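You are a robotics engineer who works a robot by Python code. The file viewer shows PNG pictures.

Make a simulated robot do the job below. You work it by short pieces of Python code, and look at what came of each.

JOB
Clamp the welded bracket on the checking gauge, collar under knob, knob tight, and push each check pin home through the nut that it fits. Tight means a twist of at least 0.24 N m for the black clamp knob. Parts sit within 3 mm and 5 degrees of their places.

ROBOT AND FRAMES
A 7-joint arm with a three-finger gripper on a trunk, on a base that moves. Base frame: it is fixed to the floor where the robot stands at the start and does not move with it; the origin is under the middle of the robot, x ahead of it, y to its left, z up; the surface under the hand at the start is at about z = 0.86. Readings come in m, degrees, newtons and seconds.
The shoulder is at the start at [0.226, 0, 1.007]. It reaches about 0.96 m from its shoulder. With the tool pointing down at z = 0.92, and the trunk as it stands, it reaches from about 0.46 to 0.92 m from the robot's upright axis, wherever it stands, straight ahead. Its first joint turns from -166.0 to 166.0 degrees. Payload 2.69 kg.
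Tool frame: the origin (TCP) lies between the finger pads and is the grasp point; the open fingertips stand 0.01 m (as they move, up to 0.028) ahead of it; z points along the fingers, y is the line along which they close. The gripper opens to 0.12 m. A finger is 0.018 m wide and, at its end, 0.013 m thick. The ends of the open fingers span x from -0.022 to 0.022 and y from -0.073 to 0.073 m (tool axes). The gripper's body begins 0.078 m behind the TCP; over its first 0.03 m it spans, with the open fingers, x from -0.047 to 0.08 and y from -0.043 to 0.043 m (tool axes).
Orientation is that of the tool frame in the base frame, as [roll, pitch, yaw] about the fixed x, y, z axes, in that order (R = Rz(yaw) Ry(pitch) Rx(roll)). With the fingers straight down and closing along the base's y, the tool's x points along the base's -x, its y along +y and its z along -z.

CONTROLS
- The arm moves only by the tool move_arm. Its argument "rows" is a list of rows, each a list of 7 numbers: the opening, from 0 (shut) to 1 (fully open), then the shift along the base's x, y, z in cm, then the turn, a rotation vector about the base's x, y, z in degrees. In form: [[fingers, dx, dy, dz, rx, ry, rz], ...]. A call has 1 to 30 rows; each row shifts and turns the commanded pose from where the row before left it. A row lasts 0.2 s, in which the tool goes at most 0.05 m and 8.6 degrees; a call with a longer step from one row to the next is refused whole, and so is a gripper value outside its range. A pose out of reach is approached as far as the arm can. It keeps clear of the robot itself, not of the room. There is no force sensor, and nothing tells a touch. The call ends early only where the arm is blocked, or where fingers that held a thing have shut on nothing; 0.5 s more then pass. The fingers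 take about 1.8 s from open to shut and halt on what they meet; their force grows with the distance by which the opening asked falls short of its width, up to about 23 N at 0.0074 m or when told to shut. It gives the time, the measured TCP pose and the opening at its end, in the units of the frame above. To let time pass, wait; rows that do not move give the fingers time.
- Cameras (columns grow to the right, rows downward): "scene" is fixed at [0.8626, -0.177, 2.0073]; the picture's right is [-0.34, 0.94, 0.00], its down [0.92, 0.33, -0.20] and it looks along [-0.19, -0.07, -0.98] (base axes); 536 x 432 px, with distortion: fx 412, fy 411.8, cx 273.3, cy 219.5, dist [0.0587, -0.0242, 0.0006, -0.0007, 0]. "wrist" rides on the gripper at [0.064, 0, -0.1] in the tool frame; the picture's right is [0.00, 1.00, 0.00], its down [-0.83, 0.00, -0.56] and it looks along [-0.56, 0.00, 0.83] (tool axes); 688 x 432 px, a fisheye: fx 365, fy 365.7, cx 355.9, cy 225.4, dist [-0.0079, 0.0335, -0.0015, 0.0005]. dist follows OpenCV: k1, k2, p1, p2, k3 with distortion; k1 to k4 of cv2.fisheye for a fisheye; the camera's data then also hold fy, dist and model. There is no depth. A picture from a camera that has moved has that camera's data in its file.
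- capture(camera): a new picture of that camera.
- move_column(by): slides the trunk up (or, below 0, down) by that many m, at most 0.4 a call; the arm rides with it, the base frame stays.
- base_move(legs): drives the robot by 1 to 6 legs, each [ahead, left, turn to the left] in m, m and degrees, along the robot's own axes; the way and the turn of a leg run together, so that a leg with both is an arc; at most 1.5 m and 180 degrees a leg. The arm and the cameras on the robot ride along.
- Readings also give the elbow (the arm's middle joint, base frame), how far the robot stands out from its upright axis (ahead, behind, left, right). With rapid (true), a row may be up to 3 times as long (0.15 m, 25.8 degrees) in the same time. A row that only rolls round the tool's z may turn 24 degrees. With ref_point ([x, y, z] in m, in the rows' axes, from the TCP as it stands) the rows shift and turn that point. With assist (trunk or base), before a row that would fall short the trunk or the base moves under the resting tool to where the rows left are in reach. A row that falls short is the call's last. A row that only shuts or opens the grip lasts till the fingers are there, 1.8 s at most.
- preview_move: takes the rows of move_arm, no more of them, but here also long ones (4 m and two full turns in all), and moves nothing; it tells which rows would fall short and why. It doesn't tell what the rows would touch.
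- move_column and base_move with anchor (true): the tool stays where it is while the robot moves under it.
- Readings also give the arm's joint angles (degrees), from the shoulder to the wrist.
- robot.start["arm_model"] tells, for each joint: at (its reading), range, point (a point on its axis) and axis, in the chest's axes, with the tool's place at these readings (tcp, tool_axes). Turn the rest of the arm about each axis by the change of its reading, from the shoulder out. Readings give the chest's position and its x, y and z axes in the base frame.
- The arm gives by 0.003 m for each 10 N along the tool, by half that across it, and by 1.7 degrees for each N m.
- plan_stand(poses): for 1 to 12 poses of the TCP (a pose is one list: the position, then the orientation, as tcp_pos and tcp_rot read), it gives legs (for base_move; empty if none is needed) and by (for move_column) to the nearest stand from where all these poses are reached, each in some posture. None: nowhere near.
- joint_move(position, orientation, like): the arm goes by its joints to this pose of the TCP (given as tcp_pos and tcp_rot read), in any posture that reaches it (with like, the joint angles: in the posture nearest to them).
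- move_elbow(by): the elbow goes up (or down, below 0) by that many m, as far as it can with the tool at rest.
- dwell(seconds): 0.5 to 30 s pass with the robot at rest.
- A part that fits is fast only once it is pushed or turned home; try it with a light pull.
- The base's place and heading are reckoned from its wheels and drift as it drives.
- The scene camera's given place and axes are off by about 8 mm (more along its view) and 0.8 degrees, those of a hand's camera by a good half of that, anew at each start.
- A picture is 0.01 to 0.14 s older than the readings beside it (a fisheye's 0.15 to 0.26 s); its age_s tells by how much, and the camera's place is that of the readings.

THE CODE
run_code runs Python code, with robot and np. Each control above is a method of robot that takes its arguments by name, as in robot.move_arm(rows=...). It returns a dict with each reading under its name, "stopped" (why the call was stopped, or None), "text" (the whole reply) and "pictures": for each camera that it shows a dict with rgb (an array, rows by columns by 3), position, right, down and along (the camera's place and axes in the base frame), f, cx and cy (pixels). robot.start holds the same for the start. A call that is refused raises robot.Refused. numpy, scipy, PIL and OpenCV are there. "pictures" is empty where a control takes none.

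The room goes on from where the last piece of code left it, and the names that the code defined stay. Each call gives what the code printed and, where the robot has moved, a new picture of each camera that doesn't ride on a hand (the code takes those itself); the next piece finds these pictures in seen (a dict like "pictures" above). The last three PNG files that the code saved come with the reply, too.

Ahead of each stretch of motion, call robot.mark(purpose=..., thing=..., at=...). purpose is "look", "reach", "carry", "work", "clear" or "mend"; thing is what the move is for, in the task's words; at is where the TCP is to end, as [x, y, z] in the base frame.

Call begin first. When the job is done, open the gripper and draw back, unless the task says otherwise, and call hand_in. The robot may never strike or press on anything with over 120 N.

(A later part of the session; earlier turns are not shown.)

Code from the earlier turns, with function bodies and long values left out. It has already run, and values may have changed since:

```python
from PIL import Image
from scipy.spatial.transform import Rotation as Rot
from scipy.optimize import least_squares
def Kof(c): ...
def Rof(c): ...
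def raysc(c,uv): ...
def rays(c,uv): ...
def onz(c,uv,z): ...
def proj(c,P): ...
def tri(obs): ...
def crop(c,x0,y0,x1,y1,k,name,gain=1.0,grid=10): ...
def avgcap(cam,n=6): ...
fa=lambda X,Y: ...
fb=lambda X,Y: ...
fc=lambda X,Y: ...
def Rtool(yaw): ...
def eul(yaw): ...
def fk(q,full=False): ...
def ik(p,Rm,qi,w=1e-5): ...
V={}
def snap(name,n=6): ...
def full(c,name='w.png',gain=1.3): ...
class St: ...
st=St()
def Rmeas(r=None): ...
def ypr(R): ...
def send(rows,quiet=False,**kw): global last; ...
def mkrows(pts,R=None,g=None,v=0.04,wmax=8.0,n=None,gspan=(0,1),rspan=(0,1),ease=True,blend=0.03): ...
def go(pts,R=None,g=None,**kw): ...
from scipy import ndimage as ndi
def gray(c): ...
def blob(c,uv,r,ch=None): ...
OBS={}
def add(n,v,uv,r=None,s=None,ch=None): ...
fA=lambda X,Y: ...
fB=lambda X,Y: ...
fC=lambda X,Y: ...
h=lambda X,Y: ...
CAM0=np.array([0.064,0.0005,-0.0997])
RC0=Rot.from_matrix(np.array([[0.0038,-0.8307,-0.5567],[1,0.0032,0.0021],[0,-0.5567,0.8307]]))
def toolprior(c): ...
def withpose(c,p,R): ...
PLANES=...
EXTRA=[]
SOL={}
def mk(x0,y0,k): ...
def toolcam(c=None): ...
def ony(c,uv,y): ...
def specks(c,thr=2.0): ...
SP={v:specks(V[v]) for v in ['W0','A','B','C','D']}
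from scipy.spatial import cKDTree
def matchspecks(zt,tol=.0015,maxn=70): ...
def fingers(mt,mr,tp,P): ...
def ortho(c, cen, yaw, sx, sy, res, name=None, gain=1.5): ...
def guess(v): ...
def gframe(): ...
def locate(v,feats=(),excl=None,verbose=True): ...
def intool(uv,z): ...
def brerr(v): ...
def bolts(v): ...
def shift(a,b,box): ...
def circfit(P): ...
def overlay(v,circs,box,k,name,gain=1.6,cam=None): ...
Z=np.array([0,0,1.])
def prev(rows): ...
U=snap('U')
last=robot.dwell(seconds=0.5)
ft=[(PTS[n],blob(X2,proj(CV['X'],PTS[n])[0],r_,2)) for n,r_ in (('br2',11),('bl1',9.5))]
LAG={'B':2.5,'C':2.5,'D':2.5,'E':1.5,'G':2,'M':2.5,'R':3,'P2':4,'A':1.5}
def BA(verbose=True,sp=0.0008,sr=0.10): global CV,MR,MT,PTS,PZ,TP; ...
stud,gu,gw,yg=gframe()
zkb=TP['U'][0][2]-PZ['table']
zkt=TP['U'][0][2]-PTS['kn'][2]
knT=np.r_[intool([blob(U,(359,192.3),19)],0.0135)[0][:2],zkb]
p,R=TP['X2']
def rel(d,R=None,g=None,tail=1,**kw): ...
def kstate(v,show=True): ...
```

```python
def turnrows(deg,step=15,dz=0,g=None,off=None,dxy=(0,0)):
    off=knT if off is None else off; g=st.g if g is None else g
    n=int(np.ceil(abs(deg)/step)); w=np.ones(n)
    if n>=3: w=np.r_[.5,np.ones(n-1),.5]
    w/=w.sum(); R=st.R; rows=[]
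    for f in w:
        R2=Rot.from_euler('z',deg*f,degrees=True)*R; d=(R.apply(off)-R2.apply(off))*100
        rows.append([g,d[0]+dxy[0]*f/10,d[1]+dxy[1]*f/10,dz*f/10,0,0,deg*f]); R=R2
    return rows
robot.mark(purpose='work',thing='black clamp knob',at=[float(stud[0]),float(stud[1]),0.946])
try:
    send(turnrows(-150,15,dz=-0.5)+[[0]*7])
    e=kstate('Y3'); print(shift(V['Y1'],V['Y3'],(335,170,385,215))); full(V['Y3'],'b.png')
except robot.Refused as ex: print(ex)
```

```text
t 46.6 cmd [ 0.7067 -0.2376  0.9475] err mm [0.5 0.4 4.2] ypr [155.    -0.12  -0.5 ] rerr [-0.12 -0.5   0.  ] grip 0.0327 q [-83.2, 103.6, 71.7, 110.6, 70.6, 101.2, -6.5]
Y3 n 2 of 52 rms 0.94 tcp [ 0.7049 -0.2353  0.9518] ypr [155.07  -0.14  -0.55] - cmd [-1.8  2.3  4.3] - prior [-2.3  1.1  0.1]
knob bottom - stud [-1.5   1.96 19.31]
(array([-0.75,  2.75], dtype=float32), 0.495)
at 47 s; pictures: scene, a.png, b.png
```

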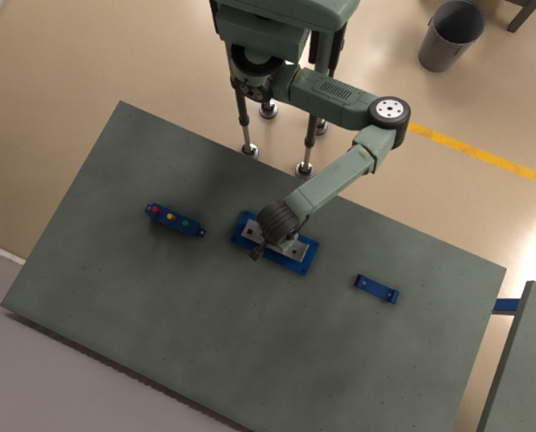

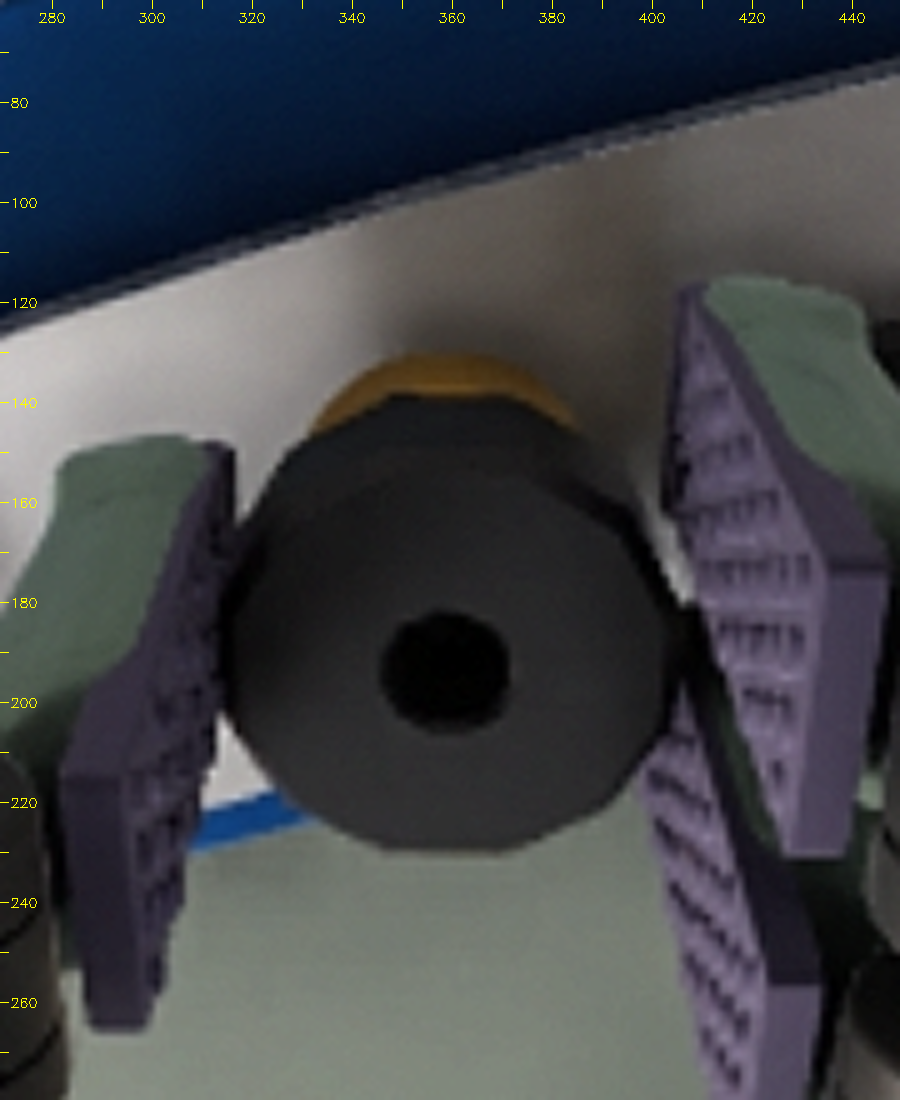

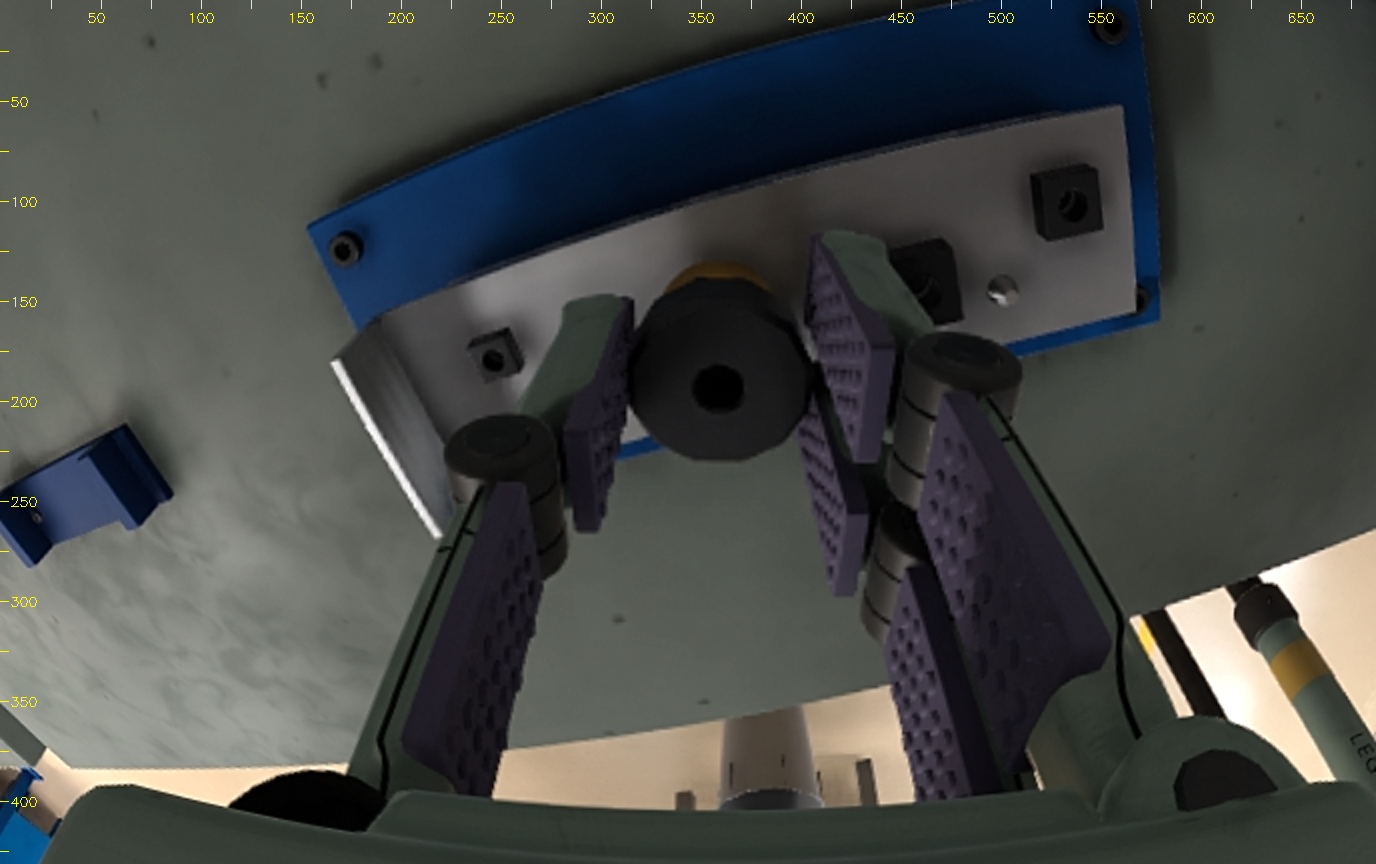

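```python
def locate(v,feats=(),verbose=True):
    c=V[v]; p0,R0,_=toolprior(c); s=specks(c,1.7)
    M=[PTS[n] for n in PLANES['table']]
    for vv in SP:
        if vv in CV and vv!=v and len(SP[vv]):
            T=cKDTree(M); Q=onz(CV[vv],SP[vv],PZ['table']); M+=[q for q in Q if T.query(q)[0]>.004 and np.linalg.norm(q-CV[vv]['position'])<.5]
    M=np.array(M); T=cKDTree(M)
    def cam(d):
        R=Rot.from_rotvec(d[3:])*R0; return withpose(c,p0+d[:3]+R.apply(MT),R*MR)
    best=(-1,); gx=np.arange(-.004,.0041,.0007); G_=np.array([[a,b,0] for a in gx for b in gx])
    for dz in np.arange(-.006,.0061,.001):
        for yw in (-1,-.5,0,.5,1):
            d=np.array([0,0,dz,0,0,np.radians(yw)]); Q=onz(cam(d),s,PZ['table'])
            sc_=np.exp(-(T.query(Q[None]+G_[:,None])[0]/.001)**2).sum(1); k=sc_.argmax()
            if sc_[k]>best[0]: d[:2]=G_[k,:2]; best=(sc_[k],d)
    d=best[1]
    for tol in (.002,.0013):
        dist,j=T.query(onz(cam(d),s,PZ['table'])); ok=dist<tol
        P=np.vstack([M[j[ok]]]+[np.reshape(f[0],(1,3)) for f in feats]); uv=np.vstack([s[ok]]+[np.reshape(f[1],(1,2)) for f in feats])
        r=least_squares(lambda d:np.r_[((proj(cam(d),P)-uv)/.3).ravel(),d[:3]/.0015,d[3:]/np.radians([.12,.12,.3])],d,x_scale=1e-3,loss='soft_l1',f_scale=2); d=r.x
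    CV[v]=cam(d); TP[v]=(p0+d[:3],Rot.from_rotvec(d[3:])*R0)
    if verbose: print(v,'n',ok.sum(),'of',len(s),'rms',(np.sqrt((r.fun[:-6]**2).mean())*.3).round(2),'tcp',TP[v][0],'ypr',ypr(TP[v][1]).round(2),'- cmd',((TP[v][0]-st.p)*1000).round(1),'- prior',(d[:3]*1000).round(1),np.degrees(d[3:]).round(2))
    return s
SP['Y3']=locate('Y3'); p,R=TP['Y3']; print((p+R.apply(knT)-stud)*1000)
print(proj(CV['Y3'],PTS['br2']),blob(V['Y3'],h(344,249),11,2),proj(CV['Y3'],PTS['bl2']),blob(V['Y3'],h(1108,25),11,2))
for v in ('U','Y1','Y2','Y3'): print(blob(V[v],(359,193),19))
```

```text
Y3 n 9 of 52 rms 0.47 tcp [ 0.7098 -0.2387  0.9499] ypr [156.16  -0.22  -0.28] - cmd [ 3.1 -1.1  2.4] - prior [ 2.6 -2.3 -1.9] [-0.07  0.3   1.16]
[ 3.2092 -1.5251 17.3443]
[[172.1369 131.9132]] [173.7367 122.8222] [[552.6187  14.8602]] [553.12    11.9175]
[359.3952 192.969 ]
[359.1732 192.1517]
[359.107  191.7943]
[358.8219 193.7708]
at 47 s; pictures: none, as the robot has not moved
```

```python
def GPt(u,w,z): return stud+(u*gu+w*gw+z*Z)/1000
CV['Y3']=guess('Y3')
circs=[(PTS['br2'],.005,(255,0,0)),(PTS['bl2'],.005,(255,0,0)),(GPt(50.3,7,7.2),.0026,(255,0,0)),(GPt(-80.5,7,9),.0034,(255,0,0)),(GPt(-63.2,-11,3),.0032,(255,0,0)),(GPt(0,0,3),.013,(255,0,0)),(GPt(0,0,13),.013,(0,255,0)),(GPt(-98.5,25,3),.0005,(255,0,0)),(GPt(-98.5,-25,3),.0005,(255,0,0))]+[(PTS[n],.002,(0,255,255)) for n in PLANES['table']]
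overlay('Y3',circs,(0,0,688,400),2.5,'a.png',1.6)
```

```text
at 47 s; pictures: a.png
```

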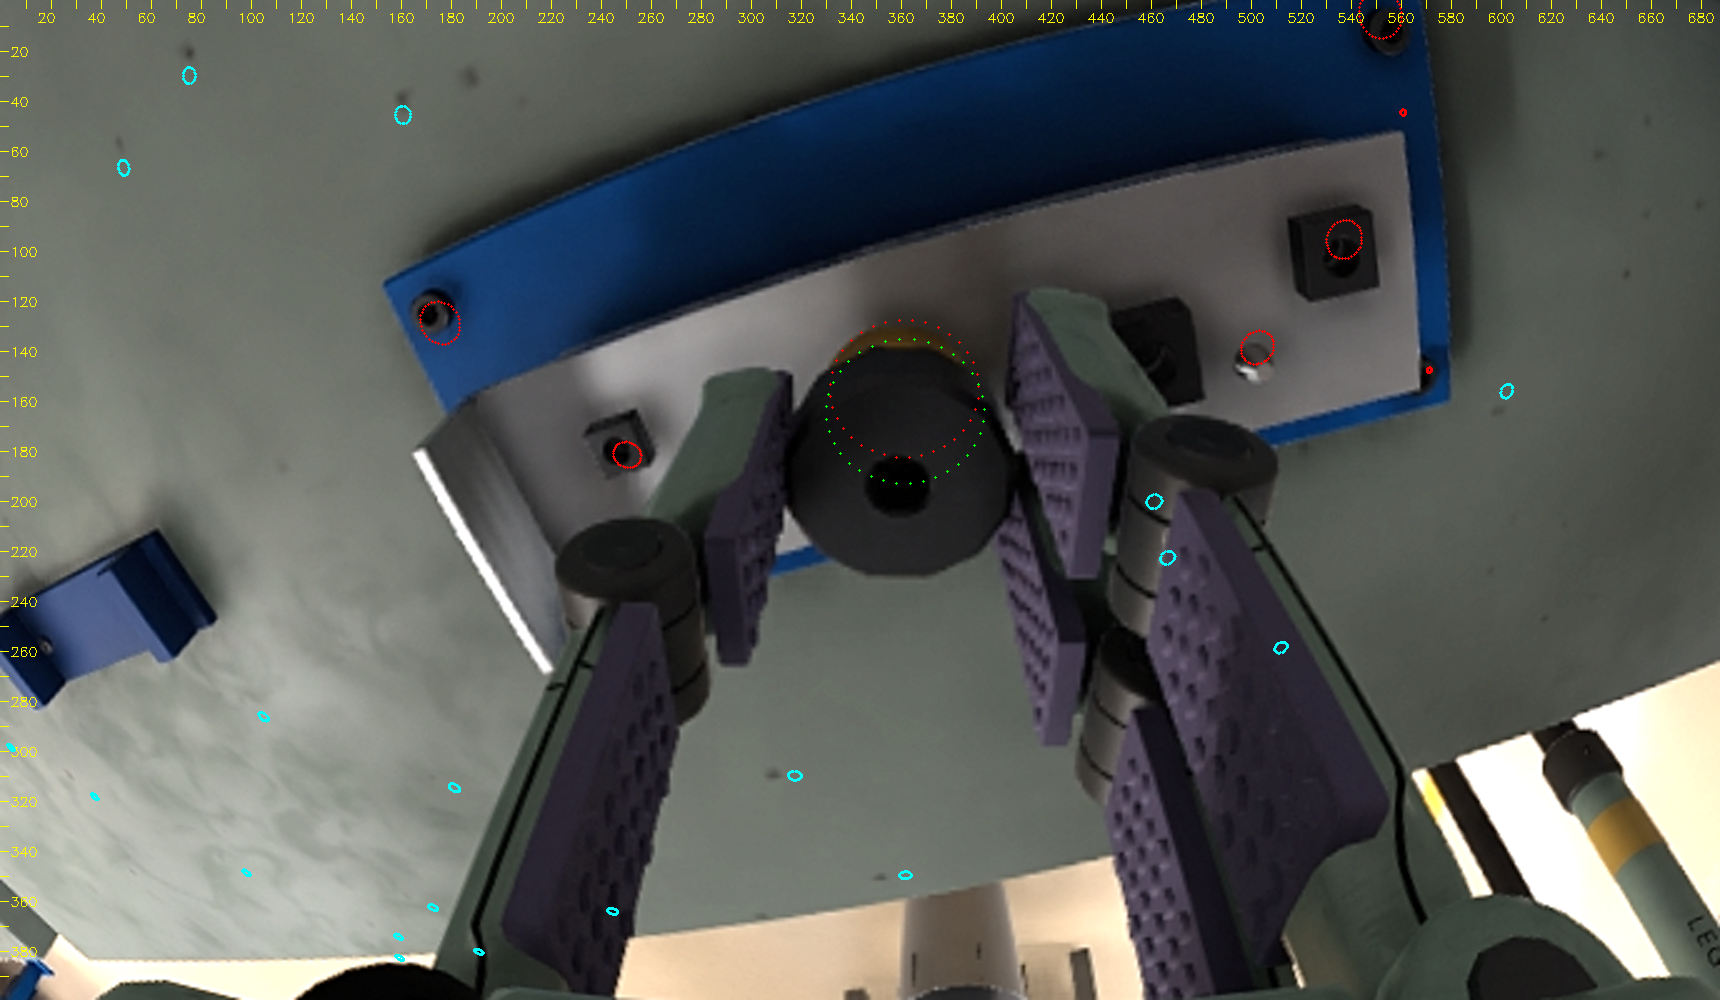

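```python
def locate(v,feats=(),verbose=True,yaws=(-.5,0,.5)):
    c=V[v]; p0,R0,_=toolprior(c); s=specks(c,1.7)
    M=[PTS[n] for n in PLANES['table']]
    for vv in SP:
        if vv in CV and vv!=v and len(SP[vv]):
            T=cKDTree(M); Q=onz(CV[vv],SP[vv],PZ['table']); M+=[q for q in Q if T.query(q)[0]>.004 and np.linalg.norm(q-CV[vv]['position'])<.5]
    M=np.array(M); T=cKDTree(M)
    def cam(d):
        R=Rot.from_rotvec(d[3:])*R0; return withpose(c,p0+d[:3]+R.apply(MT),R*MR)
    best=(-1,); gx=np.arange(-.004,.0041,.0007); G_=np.array([[a,b,0] for a in gx for b in gx])
    for dz in np.arange(-.004,.0051,.001):
        for yw in yaws:
            d=np.array([0,0,dz,0,0,np.radians(yw)]); Q=onz(cam(d),s,PZ['table'])
            sc_=np.exp(-(T.query(Q[None]+G_[:,None])[0]/.001)**2).sum(1); k=sc_.argmax()
            if sc_[k]>best[0]: d[:2]=G_[k,:2]; best=(sc_[k],d)
    d=best[1]
    for tol in (.002,.0013):
        dist,j=T.query(onz(cam(d),s,PZ['table'])); ok=dist<tol
        P=np.vstack([M[j[ok]]]+[np.reshape(f[0],(1,3)) for f in feats]); uv=np.vstack([s[ok]]+[np.reshape(f[1],(1,2)) for f in feats])
        r=least_squares(lambda d:np.r_[((proj(cam(d),P)-uv)/.3).ravel(),d[:3]/.0015,d[3:]/np.radians([.12,.12,.3 if len(yaws)<4 else 3])],d,x_scale=1e-3,loss='soft_l1',f_scale=2); d=r.x
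    CV[v]=cam(d); TP[v]=(p0+d[:3],Rot.from_rotvec(d[3:])*R0)
    if verbose: print(v,'n',ok.sum(),'of',len(s),'rms',(np.sqrt((r.fun[:-6]**2).mean())*.3).round(2),'tcp',TP[v][0],'ypr',ypr(TP[v][1]).round(2),'- cmd',((TP[v][0]-st.p)*1000).round(1),'- prior',(d[:3]*1000).round(1),np.degrees(d[3:]).round(2))
    return s
YW=np.arange(-3,4.1,.5)
SP['Y3']=locate('Y3',yaws=YW); p,R=TP['Y3']; print((p+R.apply(knT)-stud)*1000)
def kstate(v,show=True):
    c=snap(v,4); locate(v,yaws=YW); p,R=TP[v]; e=(p+R.apply(knT)-stud)*1000
    uv=blob(c,(359,193),19); d=rays(CV[v],uv)[0]; o=CV[v]['position']; t=((stud-o)[:2]@d[:2])/(d[:2]@d[:2])
    print('knob bottom - stud',e.round(2),'hole px',uv.round(1),'top by ray',((o+t*d-stud)*1000).round(1))
    if show: crop(c,270,60,450,280,4,'a.png',2)
    return e
```

```text
Y3 n 25 of 52 rms 0.28 tcp [ 0.7067 -0.2377  0.9511] ypr [156.99  -0.12  -0.67] - cmd [ 0.  -0.   3.6] - prior [-0.5 -1.3 -0.7] [ 0.02 -0.09  1.99]
[ 0.3595 -0.4401 18.5791]
at 47 s; pictures: none, as the robot has not moved
```

```python
send(turnrows(-170,18,dz=-1.0)+[[0]*7])
e=kstate('Y4')
```

```text
t 49.3 cmd [ 0.7031 -0.2363  0.9465] err mm [-0.3  0.7  3.8] ypr [-14.7   -0.25  -0.55] rerr [-0.25 -0.55  0.3 ] grip 0.0327 q [-83.6, 102.9, 71.2, 111.1, 70.9, 101.8, 163.2]
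Y4 n 34 of 40 rms 0.2 tcp [ 0.7035 -0.2362  0.9502] ypr [-13.95  -0.07  -0.21] - cmd [0.3 0.1 3.7] - prior [ 1.2 -0.6  0.3] [0.12 0.3  0.82]
knob bottom - stud [ 0.46 -0.14 17.68] hole px [359.2 193.5] top by ray [-0.  -0.1 37.2]
at 49 s; pictures: scene, a.png
```

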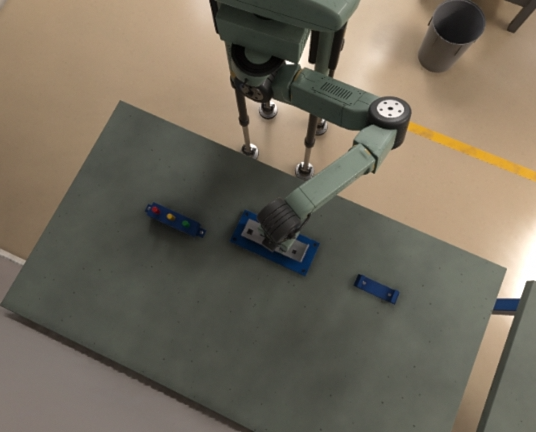

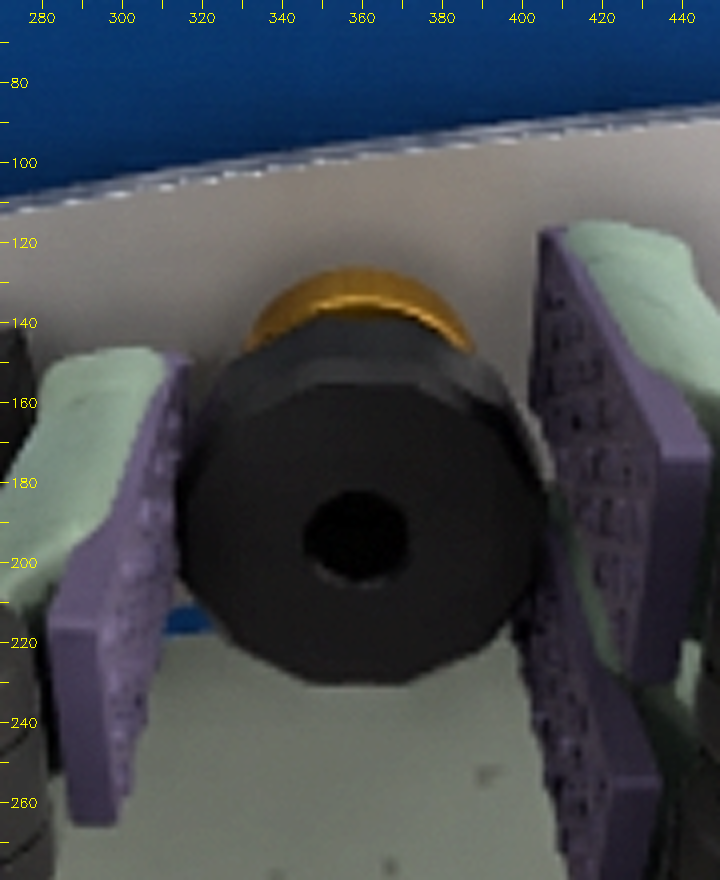

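```python
def regrip(back=300,up=0.0):
    rows=[[0.39,0,0,0,0,0,0]]
    if up: rows=[[0,0,0,up/10,0,0,0]]+rows
    send(rows+turnrows(back,23.5,g=0.39)+[[0.39,0,0,0,0,0,0]])
regrip(300,3.0); e=kstate('Y5'); Image.open('a.png').save('b.png')
assert np.hypot(*e[:2])<2.0
send([[0]*7]); e=kstate('Y6'); Image.open('a.png').save('c.png')
assert 0.0315<last['grip_width']<0.034
send(turnrows(-300,20,dz=-2.5)+[[0]*7]); e=kstate('Y7')
```

```text
t 53.4 cmd [ 0.7045 -0.235   0.9495] err mm [-0.8  0.8 -0.8] ypr [-74.6    0.15  -0.17] rerr [ 0.15 -0.17  0.4 ] grip 0.0468 q [-86.1, 111.5, 76.8, 111.1, 65.4, 93.7, -133.7]
Y5 n 31 of 35 rms 0.19 tcp [ 0.7023 -0.2352  0.9491] ypr [-74.88   0.17  -0.24] - cmd [-2.2 -0.2 -0.4] - prior [-0.5 -1.8 -0.4] [-0.   -0.05 -0.34]
knob bottom - stud [-2.04 -0.39 16.56] hole px [366.2 196.4] top by ray [ 0.2  0.1 37.2]
Traceback (most recent call last):
  File "code44", line 7, in <module>
    assert np.hypot(*e[:2])<2.0
           ^^^^^^^^^^^^^^^^^^^^
AssertionError
at 53 s; pictures: scene, a.png, b.png
```

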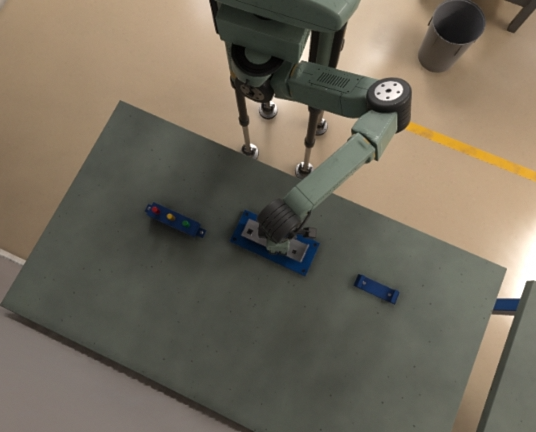

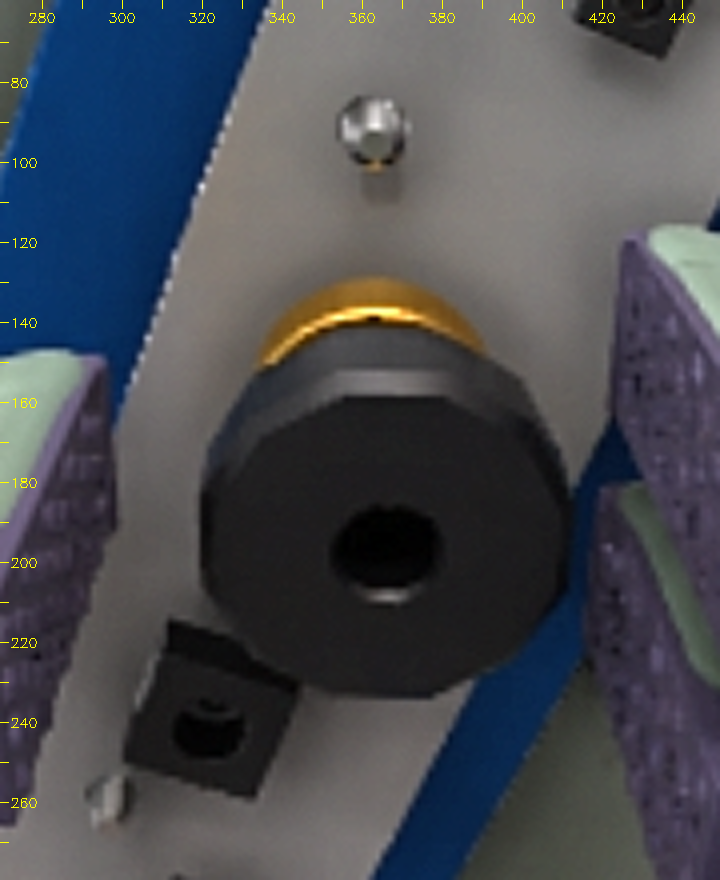

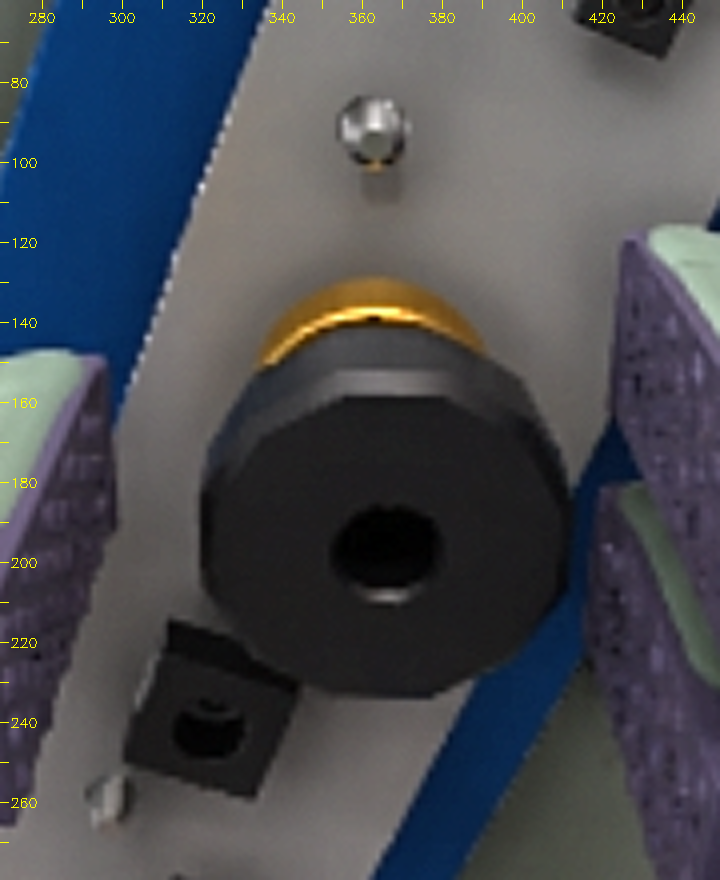

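```python
send([[0.33,0.14,0.0,0,0,0,0],[0]*7]); e=kstate('Y6'); Image.open('a.png').save('c.png')
assert 0.0315<last['grip_width']<0.034
send(turnrows(-300,20,dz=-3.0,dxy=(-1.0,0))+[[0]*7]); e=kstate('Y7')
```

```text
t 54.4 cmd [ 0.7059 -0.235   0.9495] err mm [-1.7  1.3 -1.4] ypr [-74.8    0.2   -0.36] rerr [ 0.2  -0.36  0.2 ] grip 0.033 q [-86.0, 111.5, 76.9, 110.9, 65.5, 93.6, -133.5]
Y6 n 32 of 39 rms 0.18 tcp [ 0.7046 -0.2349  0.9481] ypr [-74.7    0.21  -0.21] - cmd [-1.3  0.1 -1.4] - prior [ 0.6 -1.5  0.1] [-0.04  0.11  0.04]
knob bottom - stud [ 0.27 -0.08 15.57] hole px [359.3 196.8] top by ray [ 0.1  0.  37.1]
t 57.9 cmd [ 0.7035 -0.2363  0.9465] err mm [-0.1  0.3  1.7] ypr [-15.1   0.    0. ] rerr [-0.   0.  -0.1] grip 0.033 q [-83.8, 103.3, 72.1, 111.4, 70.8, 101.1, 163.6]
Y7 n 33 of 42 rms 0.2 tcp [ 0.7031 -0.2363  0.9471] ypr [-13.04  -0.01  -0.06] - cmd [-0.4  0.1  0.6] - prior [-0.1 -0.2  0.1] [-0.03 -0.01  2.11]
knob bottom - stud [ 0.06 -0.15 14.59] hole px [359.2 197.8] top by ray [-0.  -0.2 36.5]
at 58 s; pictures: scene, c.png, a.png
```

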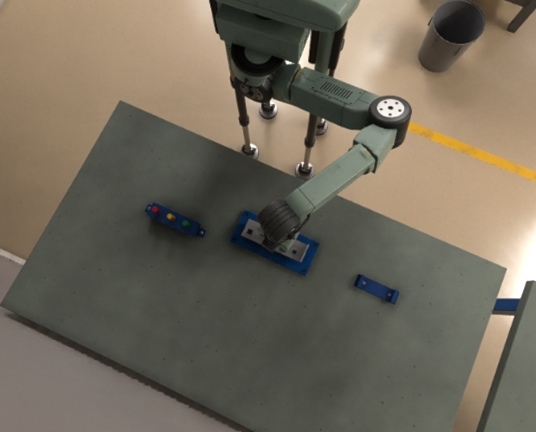

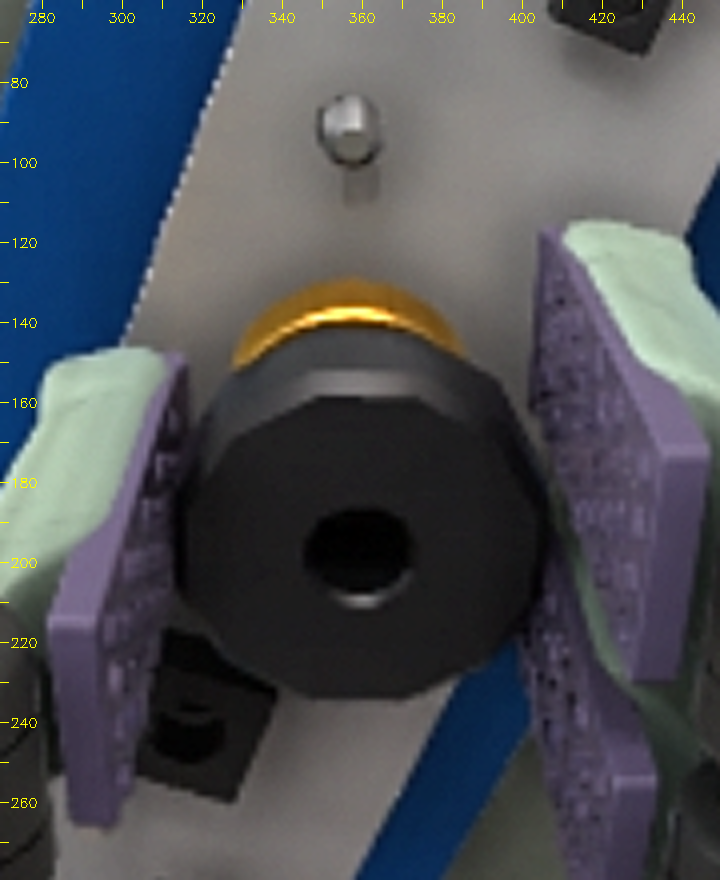

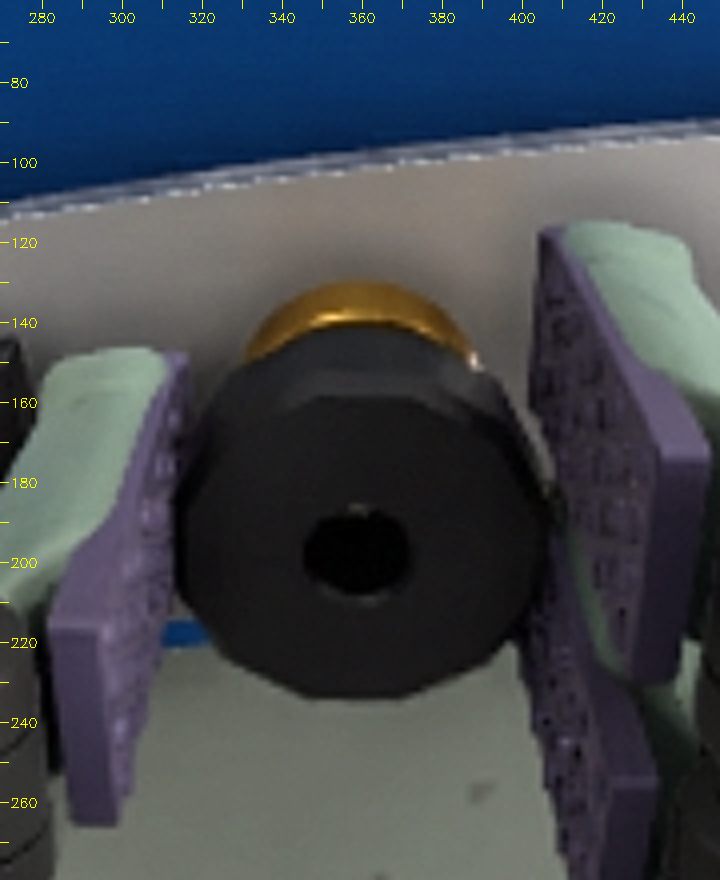

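```python
def regrip(back=300,dz=0.0,dxy=(1.2,0)):
    send([[0.39,0,0,0,0,0,0]]+turnrows(back,23.5,g=0.39,dz=dz,dxy=dxy)+[[0]*7])
regrip(300,dz=2.0); e=kstate('Y8'); Image.open('a.png').save('c.png')
assert 0.0315<last['grip_width']<0.034
send(turnrows(-300,20,dz=-3.5,dxy=(-1.2,0))+[[0]*7]); e=kstate('Y9')
```

```text
t 62.7 cmd [ 0.7061 -0.235   0.9485] err mm [-1.4  1.6 -0.1] ypr [-74.8    0.15  -0.17] rerr [ 0.15 -0.17  0.2 ] grip 0.033 q [-86.0, 112.1, 77.6, 110.8, 65.0, 92.9, -133.1]
Y8 n 32 of 37 rms 0.16 tcp [ 0.7047 -0.2348  0.9478] ypr [-74.69   0.06  -0.09] - cmd [-1.4  0.2 -0.7] - prior [-0.3 -2.  -0.2] [-0.1   0.04  0.02]
knob bottom - stud [ 0.23 -0.02 15.25] hole px [359.2 195.9] top by ray [ 0.1  0.  36. ]
t 66.5 cmd [ 0.7035 -0.2363  0.945 ] err mm [-1.1  1.9  1.9] ypr [-15.1    0.14  -0.25] rerr [ 0.14 -0.25 -0.1 ] grip 0.033 q [-82.8, 100.5, 70.3, 111.5, 72.6, 103.8, 162.5]
Y9 n 33 of 40 rms 0.22 tcp [ 0.7031 -0.2362  0.9467] ypr [-14.93   0.04  -0.08] - cmd [-0.5  0.2  1.7] - prior [ 1.  -1.1  0.4] [-0.06  0.08  0.13]
knob bottom - stud [-0.04 -0.09 14.25] hole px [359.7 196.6] top by ray [-0.  -0.  35.2]
at 67 s; pictures: scene, c.png, a.png
```

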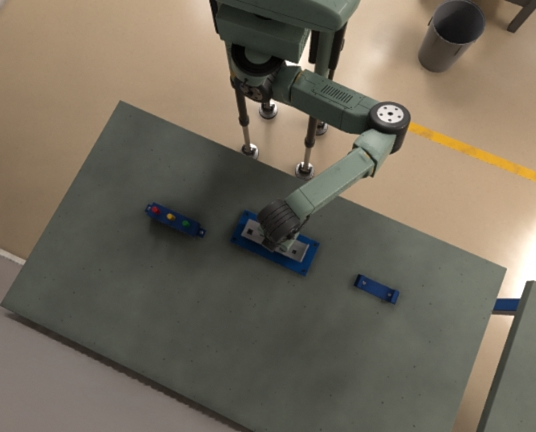

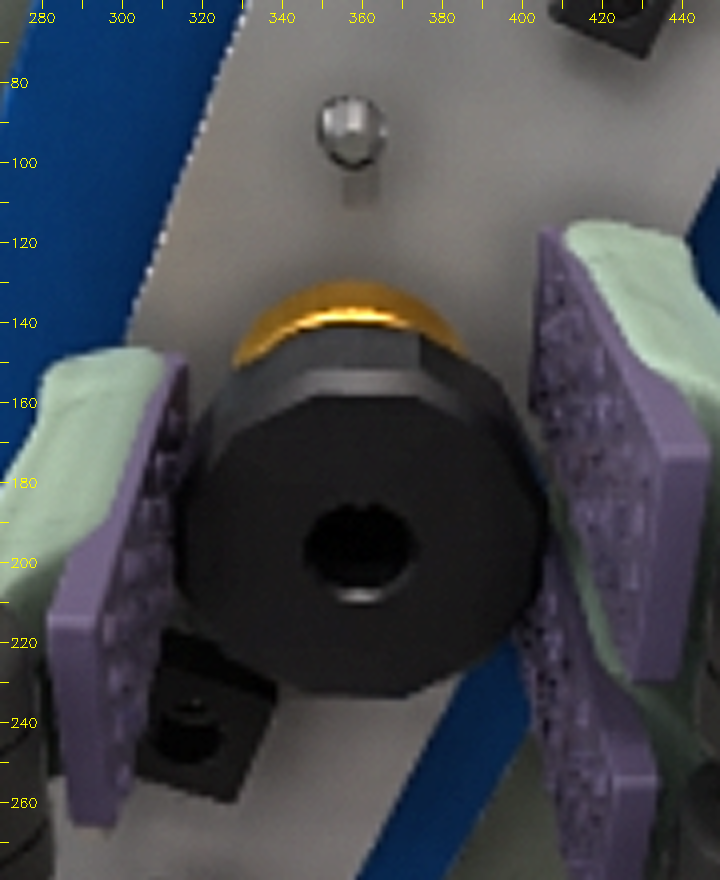

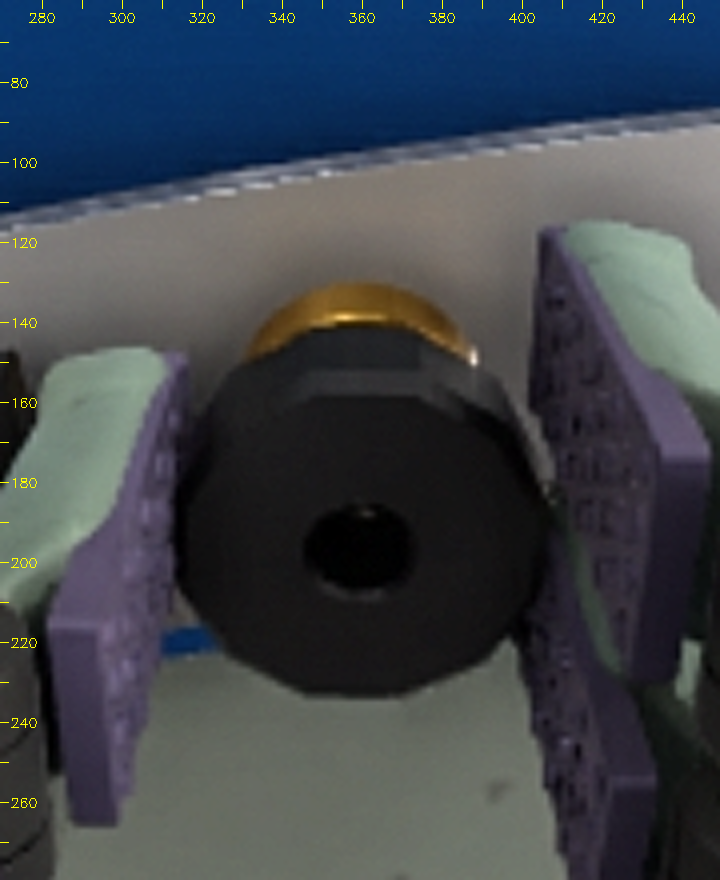

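```python
GL=0.24
def regrip(back=330,dz=0.0,dxy=(1.2,0),g=GL):
    send([[0.39,0,0,0,0,0,0]]+turnrows(back,23.8,g=0.39,dz=dz,dxy=dxy)+[[g,0,0,0,0,0,0]])
for k in (0,1):
    regrip(330,dz=1.5); e0=kstate('Z%da'%k); Image.open('a.png').save('c.png')
    assert 0.0315<last['grip_width']<0.0345
    send(turnrows(-330,22,dz=-2.6,dxy=(-1.2,0))+[[GL,0,0,0,0,0,0]]); e=kstate('Z%db'%k)
    if abs((Rmeas()*st.R.inv()).as_rotvec(degrees=True)[2])>0.45 or e0[2]-e[2]<0.7: break
```

```text
t 71.7 cmd [ 0.7052 -0.2355  0.9465] err mm [-2.2  1.2  1.9] ypr [-44.8    0.    -0.14] rerr [ 0.   -0.14  0.2 ] grip 0.033 q [-86.5, 113.9, 78.4, 111.0, 63.8, 91.5, -162.3]
Z0a n 34 of 41 rms 0.17 tcp [ 0.7036 -0.2353  0.9476] ypr [-44.87   0.11  -0.07] - cmd [-1.6  0.1  1.1] - prior [ 0.7 -1.1 -0.1] [ 0.07 -0.01 -0.08]
knob bottom - stud [ 0.03 -0.06 15.14] hole px [359.6 194.4] top by ray [-0.  -0.  34.7]
t 75.3 cmd [ 0.7035 -0.2363  0.9439] err mm [-0.8  0.   3. ] ypr [-14.7    0.21  -0.37] rerr [ 0.21 -0.37  0.3 ] grip 0.033 q [-83.1, 101.2, 70.7, 111.5, 72.3, 103.0, 162.5]
Z0b n 33 of 41 rms 0.2 tcp [ 0.7037 -0.2362  0.946 ] ypr [-12.11  -0.32  -0.17] - cmd [0.1 0.1 2.1] - prior [ 0.7 -0.5  0. ] [-0.49  0.16  2.59]
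knob bottom - stud [ 0.67 -0.27 13.54] hole px [359.  194.4] top by ray [-0.  -0.2 34.1]
t 80.4 cmd [ 0.7052 -0.2355  0.9454] err mm [-1.1 -0.   1.8] ypr [-44.9    0.21  -0.21] rerr [ 0.21 -0.21  0.1 ] grip 0.033 q [-86.2, 112.3, 77.6, 111.2, 65.0, 92.6, -163.1]
Z1a n 35 of 42 rms 0.17 tcp [ 0.7037 -0.2355  0.946 ] ypr [-44.91   0.26  -0.19] - cmd [-1.6 -0.   0.6] - prior [ 0.5 -0.6 -0.6] [ 0.01 -0.02 -0.  ]
knob bottom - stud [ 0.14 -0.18 13.48] hole px [359.2 194.9] top by ray [-0.2 -0.2 33.7]
t 84.0 cmd [ 0.7035 -0.2363  0.9428] err mm [-0.3  0.2  1.9] ypr [-15.1   -0.2   -0.36] rerr [-0.2  -0.36 -0.1 ] grip 0.0324 q [-83.4, 101.0, 70.8, 111.7, 72.3, 102.8, 162.8]
Z1b n 32 of 39 rms 0.21 tcp [ 0.7031 -0.2362  0.9438] ypr [-13.    -0.19  -0.24] - cmd [-0.4  0.1  1. ] - prior [ 0.5 -0.  -0.7] [0.01 0.16 2.06]
knob bottom - stud [ 0.11 -0.17 11.32] hole px [360.  197.5] top by ray [ 0.   0.1 33. ]
at 84 s; pictures: scene, c.png, a.png
```

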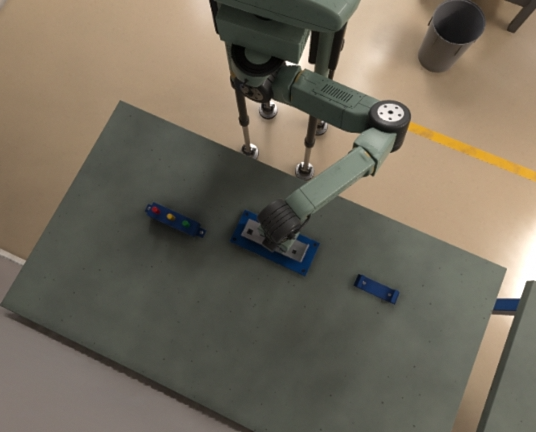

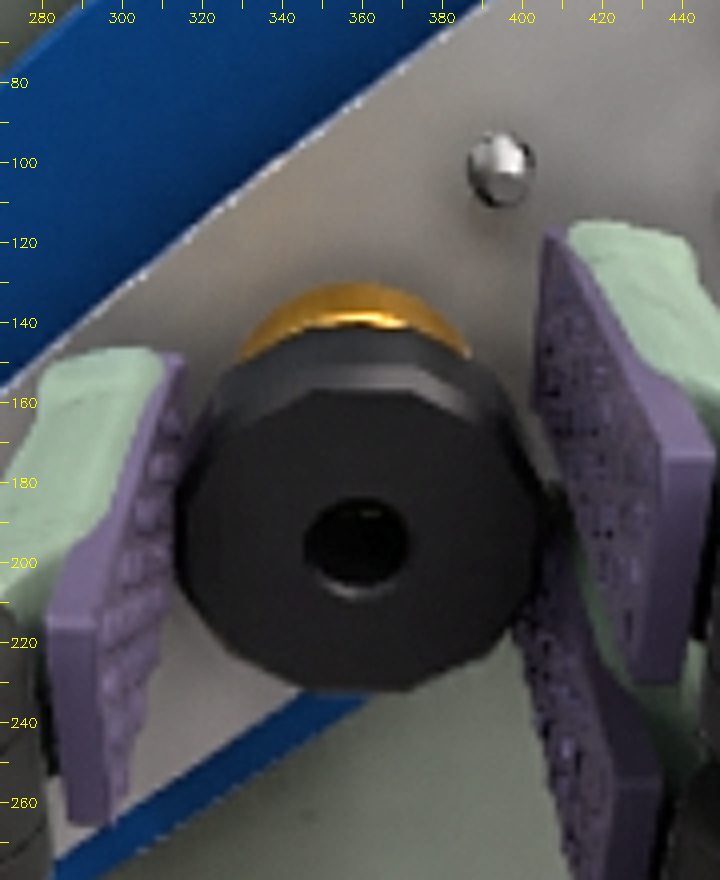

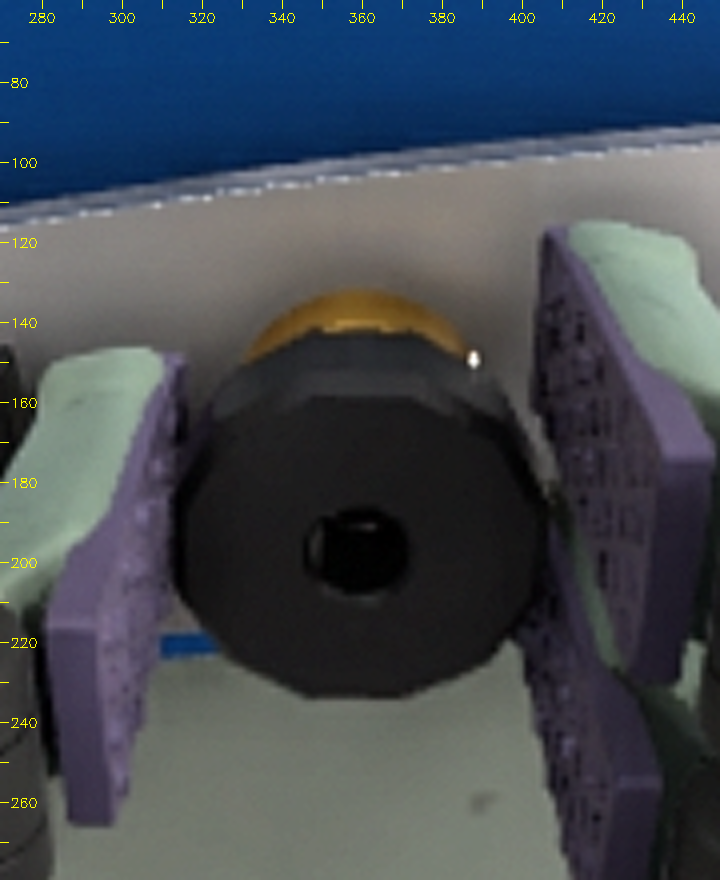

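```python
regrip(330,dz=1.5); e0=kstate('Z2a'); Image.open('a.png').save('c.png')
assert 0.0315<last['grip_width']<0.0345
send(turnrows(-330,22,dz=-2.0,dxy=(-1.2,0))+[[GL,0,0,0,0,0,0]]*2); e=kstate('Z2b')
```

```text
t 89.2 cmd [ 0.7052 -0.2355  0.9443] err mm [-1.2  0.6  1.1] ypr [-44.8    0.14   0.  ] rerr [0.14 0.   0.2 ] grip 0.0329 q [-86.4, 113.5, 78.7, 111.3, 64.3, 91.4, -162.8]
Z2a n 34 of 38 rms 0.18 tcp [ 0.7038 -0.2356  0.9444] ypr [-44.68   0.23  -0.03] - cmd [-1.4 -0.1  0.1] - prior [-0.1 -0.8 -0.2] [-0.01 -0.06  0.06]
knob bottom - stud [ 0.21 -0.25 11.94] hole px [359.9 195.4] top by ray [ 0.   0.  32.8]
t 93.4 cmd [ 0.7035 -0.2363  0.9423] err mm [-1.2  1.5  0.8] ypr [-14.7  -0.    0. ] rerr [-0.   0.   0.3] grip 0.033 q [-83.4, 101.5, 71.3, 111.7, 72.0, 102.6, 162.5]
Z2b n 34 of 40 rms 0.2 tcp [ 0.7019 -0.2357  0.9429] ypr [-14.79   0.01   0.06] - cmd [-1.6  0.6  0.6] - prior [ 1.  -0.9 -0.3] [-0.02  0.04 -0.05]
knob bottom - stud [-1.26  0.37 10.35] hole px [359.4 200.8] top by ray [ 0.  0. 32.]
at 93 s; pictures: scene, c.png, a.png
```

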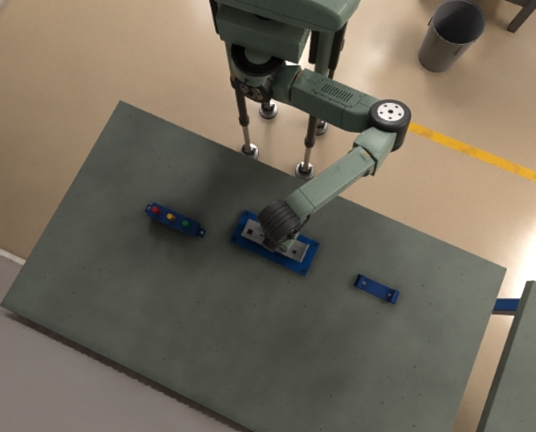

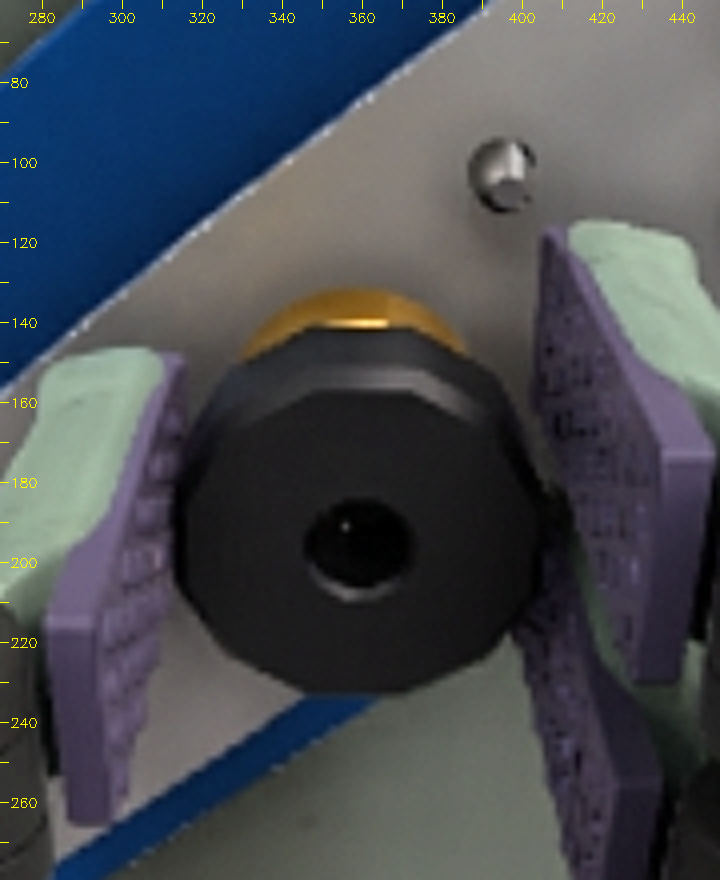

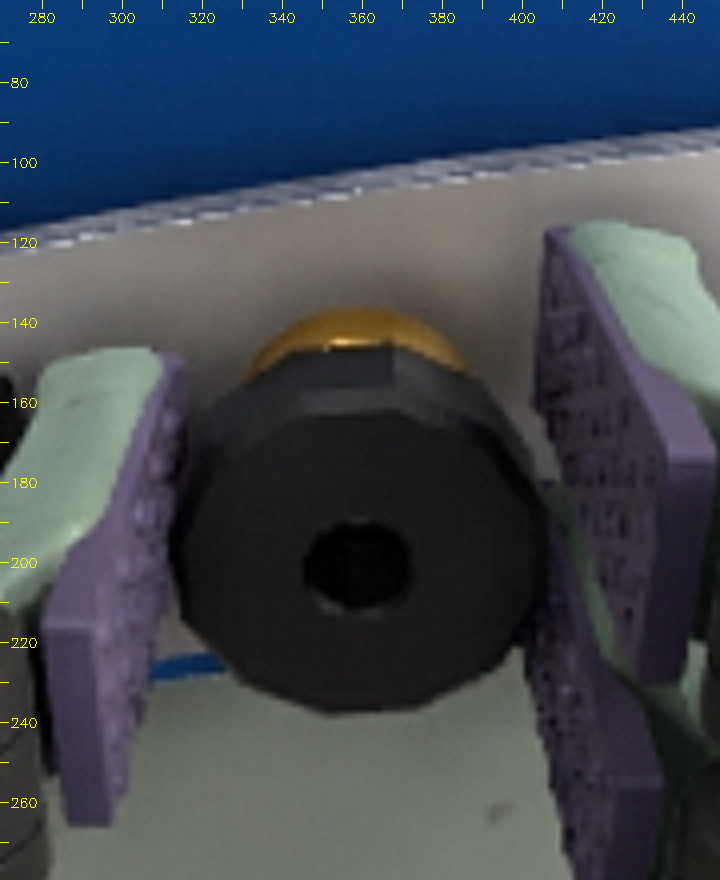

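```python
from scipy.optimize import minimize
def knobang(v,name=None):
    c=V[v]; tc=toolcam(); g=gray(c)
    zt=TP[v][0][2]-(stud[2]+0.031); c0=onz(tc,blob(c,(359,197),19),zt)[0]
    th=np.radians(np.arange(122,238.1,1.5)); pts=[]
    for t in th:
        rs=np.arange(.012,.020,.00005); P=c0+np.c_[rs*np.cos(t),rs*np.sin(t),0*rs]; uv=proj(tc,P)
        pr=ndi.map_coordinates(g,[uv[:,1],uv[:,0]],order=1); dg=ndi.gaussian_filter1d(np.log(pr+5),5,order=1); pts.append(P[dg.argmax(),:2])
    pts=np.array(pts)
    def res(x):
        d=pts-x[:2]; a=np.arctan2(d[:,1],d[:,0])-np.radians(x[3]); a=(a+np.pi/12)%(np.pi/6)-np.pi/12
        return (np.hypot(*d.T)*np.cos(a)-x[2])*1e4
    b=min((least_squares(res,[*c0[:2],.016,a0],x_scale=[1e-3,1e-3,1e-3,3],loss='soft_l1') for a0 in range(-12,15,6)),key=lambda r:r.cost)
    a=(b.x[3]+15)%30-15   # about tool z (down), so clockwise seen from above
    return a,(ypr(TP[v][1])[0]-a)%30,b.cost
for v in ('Y6','Y7','Y9','Z0b','Z1b','Z2a','Z2b'): print(v,np.round(knobang(v),2))
```

```text
Y6 [ -4.03  19.33 446.99]
Y7 [ 0.32 16.63 50.68]
Y9 [ 2.09 12.98 93.46]
Z0b [-0.82 18.71 63.35]
Z1b [ 0.23 16.77 48.33]
Z2a [ 0.61 14.71 32.64]
Z2b [ -3.8   19.02 121.78]
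at 93 s; pictures: none, as the robot has not moved
```

```python
regrip(184.3,dz=1.5,dxy=(0.8,0),g=0); e0=kstate('Z3a'); Image.open('a.png').save('c.png'); print(np.round(knobang('Z3a'),2))
def lag(v): return (TP[v][1]*st.R.inv()).as_rotvec(degrees=True)[2]
print('lag',lag('Z3a'))
assert 0.0315<last['grip_width']<0.0345
send(turnrows(-20,7,dz=-0.3)+[[0]*7]*2); e=kstate('Z3b'); print(np.round(knobang('Z3b'),2),'lag',lag('Z3b'))
```

```text
t 97.0 cmd [ 0.708  -0.2372  0.9438] err mm [-0.3  1.1 -0.6] ypr [169.7   0.    0. ] rerr [ 0.  -0.   0.4] grip 0.0328 q [-85.2, 110.6, 77.2, 111.0, 66.2, 93.9, -18.5]
Z3a n 30 of 50 rms 0.38 tcp [ 0.7057 -0.2375  0.9428] ypr [169.62   0.09  -0.01] - cmd [-2.3 -0.3 -1. ] - prior [-1.2 -2.  -0.1] [ 0.11 -0.01 -0.1 ]
knob bottom - stud [-1.12 -0.51 10.33] hole px [358.6 193.9] top by ray [-0.1 -0.4 31.3]
[-1.04 20.66 84.01]
lag 0.32030822922435515
t 98.3 cmd [ 0.7078 -0.2378  0.9435] err mm [-0.1  1.8 -0.1] ypr [149.8    0.36   0.02] rerr [0.36 0.02 0.5 ] grip 0.0328 q [-84.4, 108.0, 75.6, 111.1, 68.2, 96.5, 0.1]
Z3b n 28 of 50 rms 0.37 tcp [ 0.7058 -0.237   0.9432] ypr [149.98   0.39   0.03] - cmd [-2.   0.8 -0.3] - prior [-1.2 -1.9  0.2] [0.12 0.01 0.14]
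knob bottom - stud [-0.83  0.71 10.7 ] hole px [360.1 193.4] top by ray [-0.1 -0.1 31.2]
[-12.25  12.23 135.63] lag 0.6787695174294904
at 98 s; pictures: scene, c.png, a.png
```

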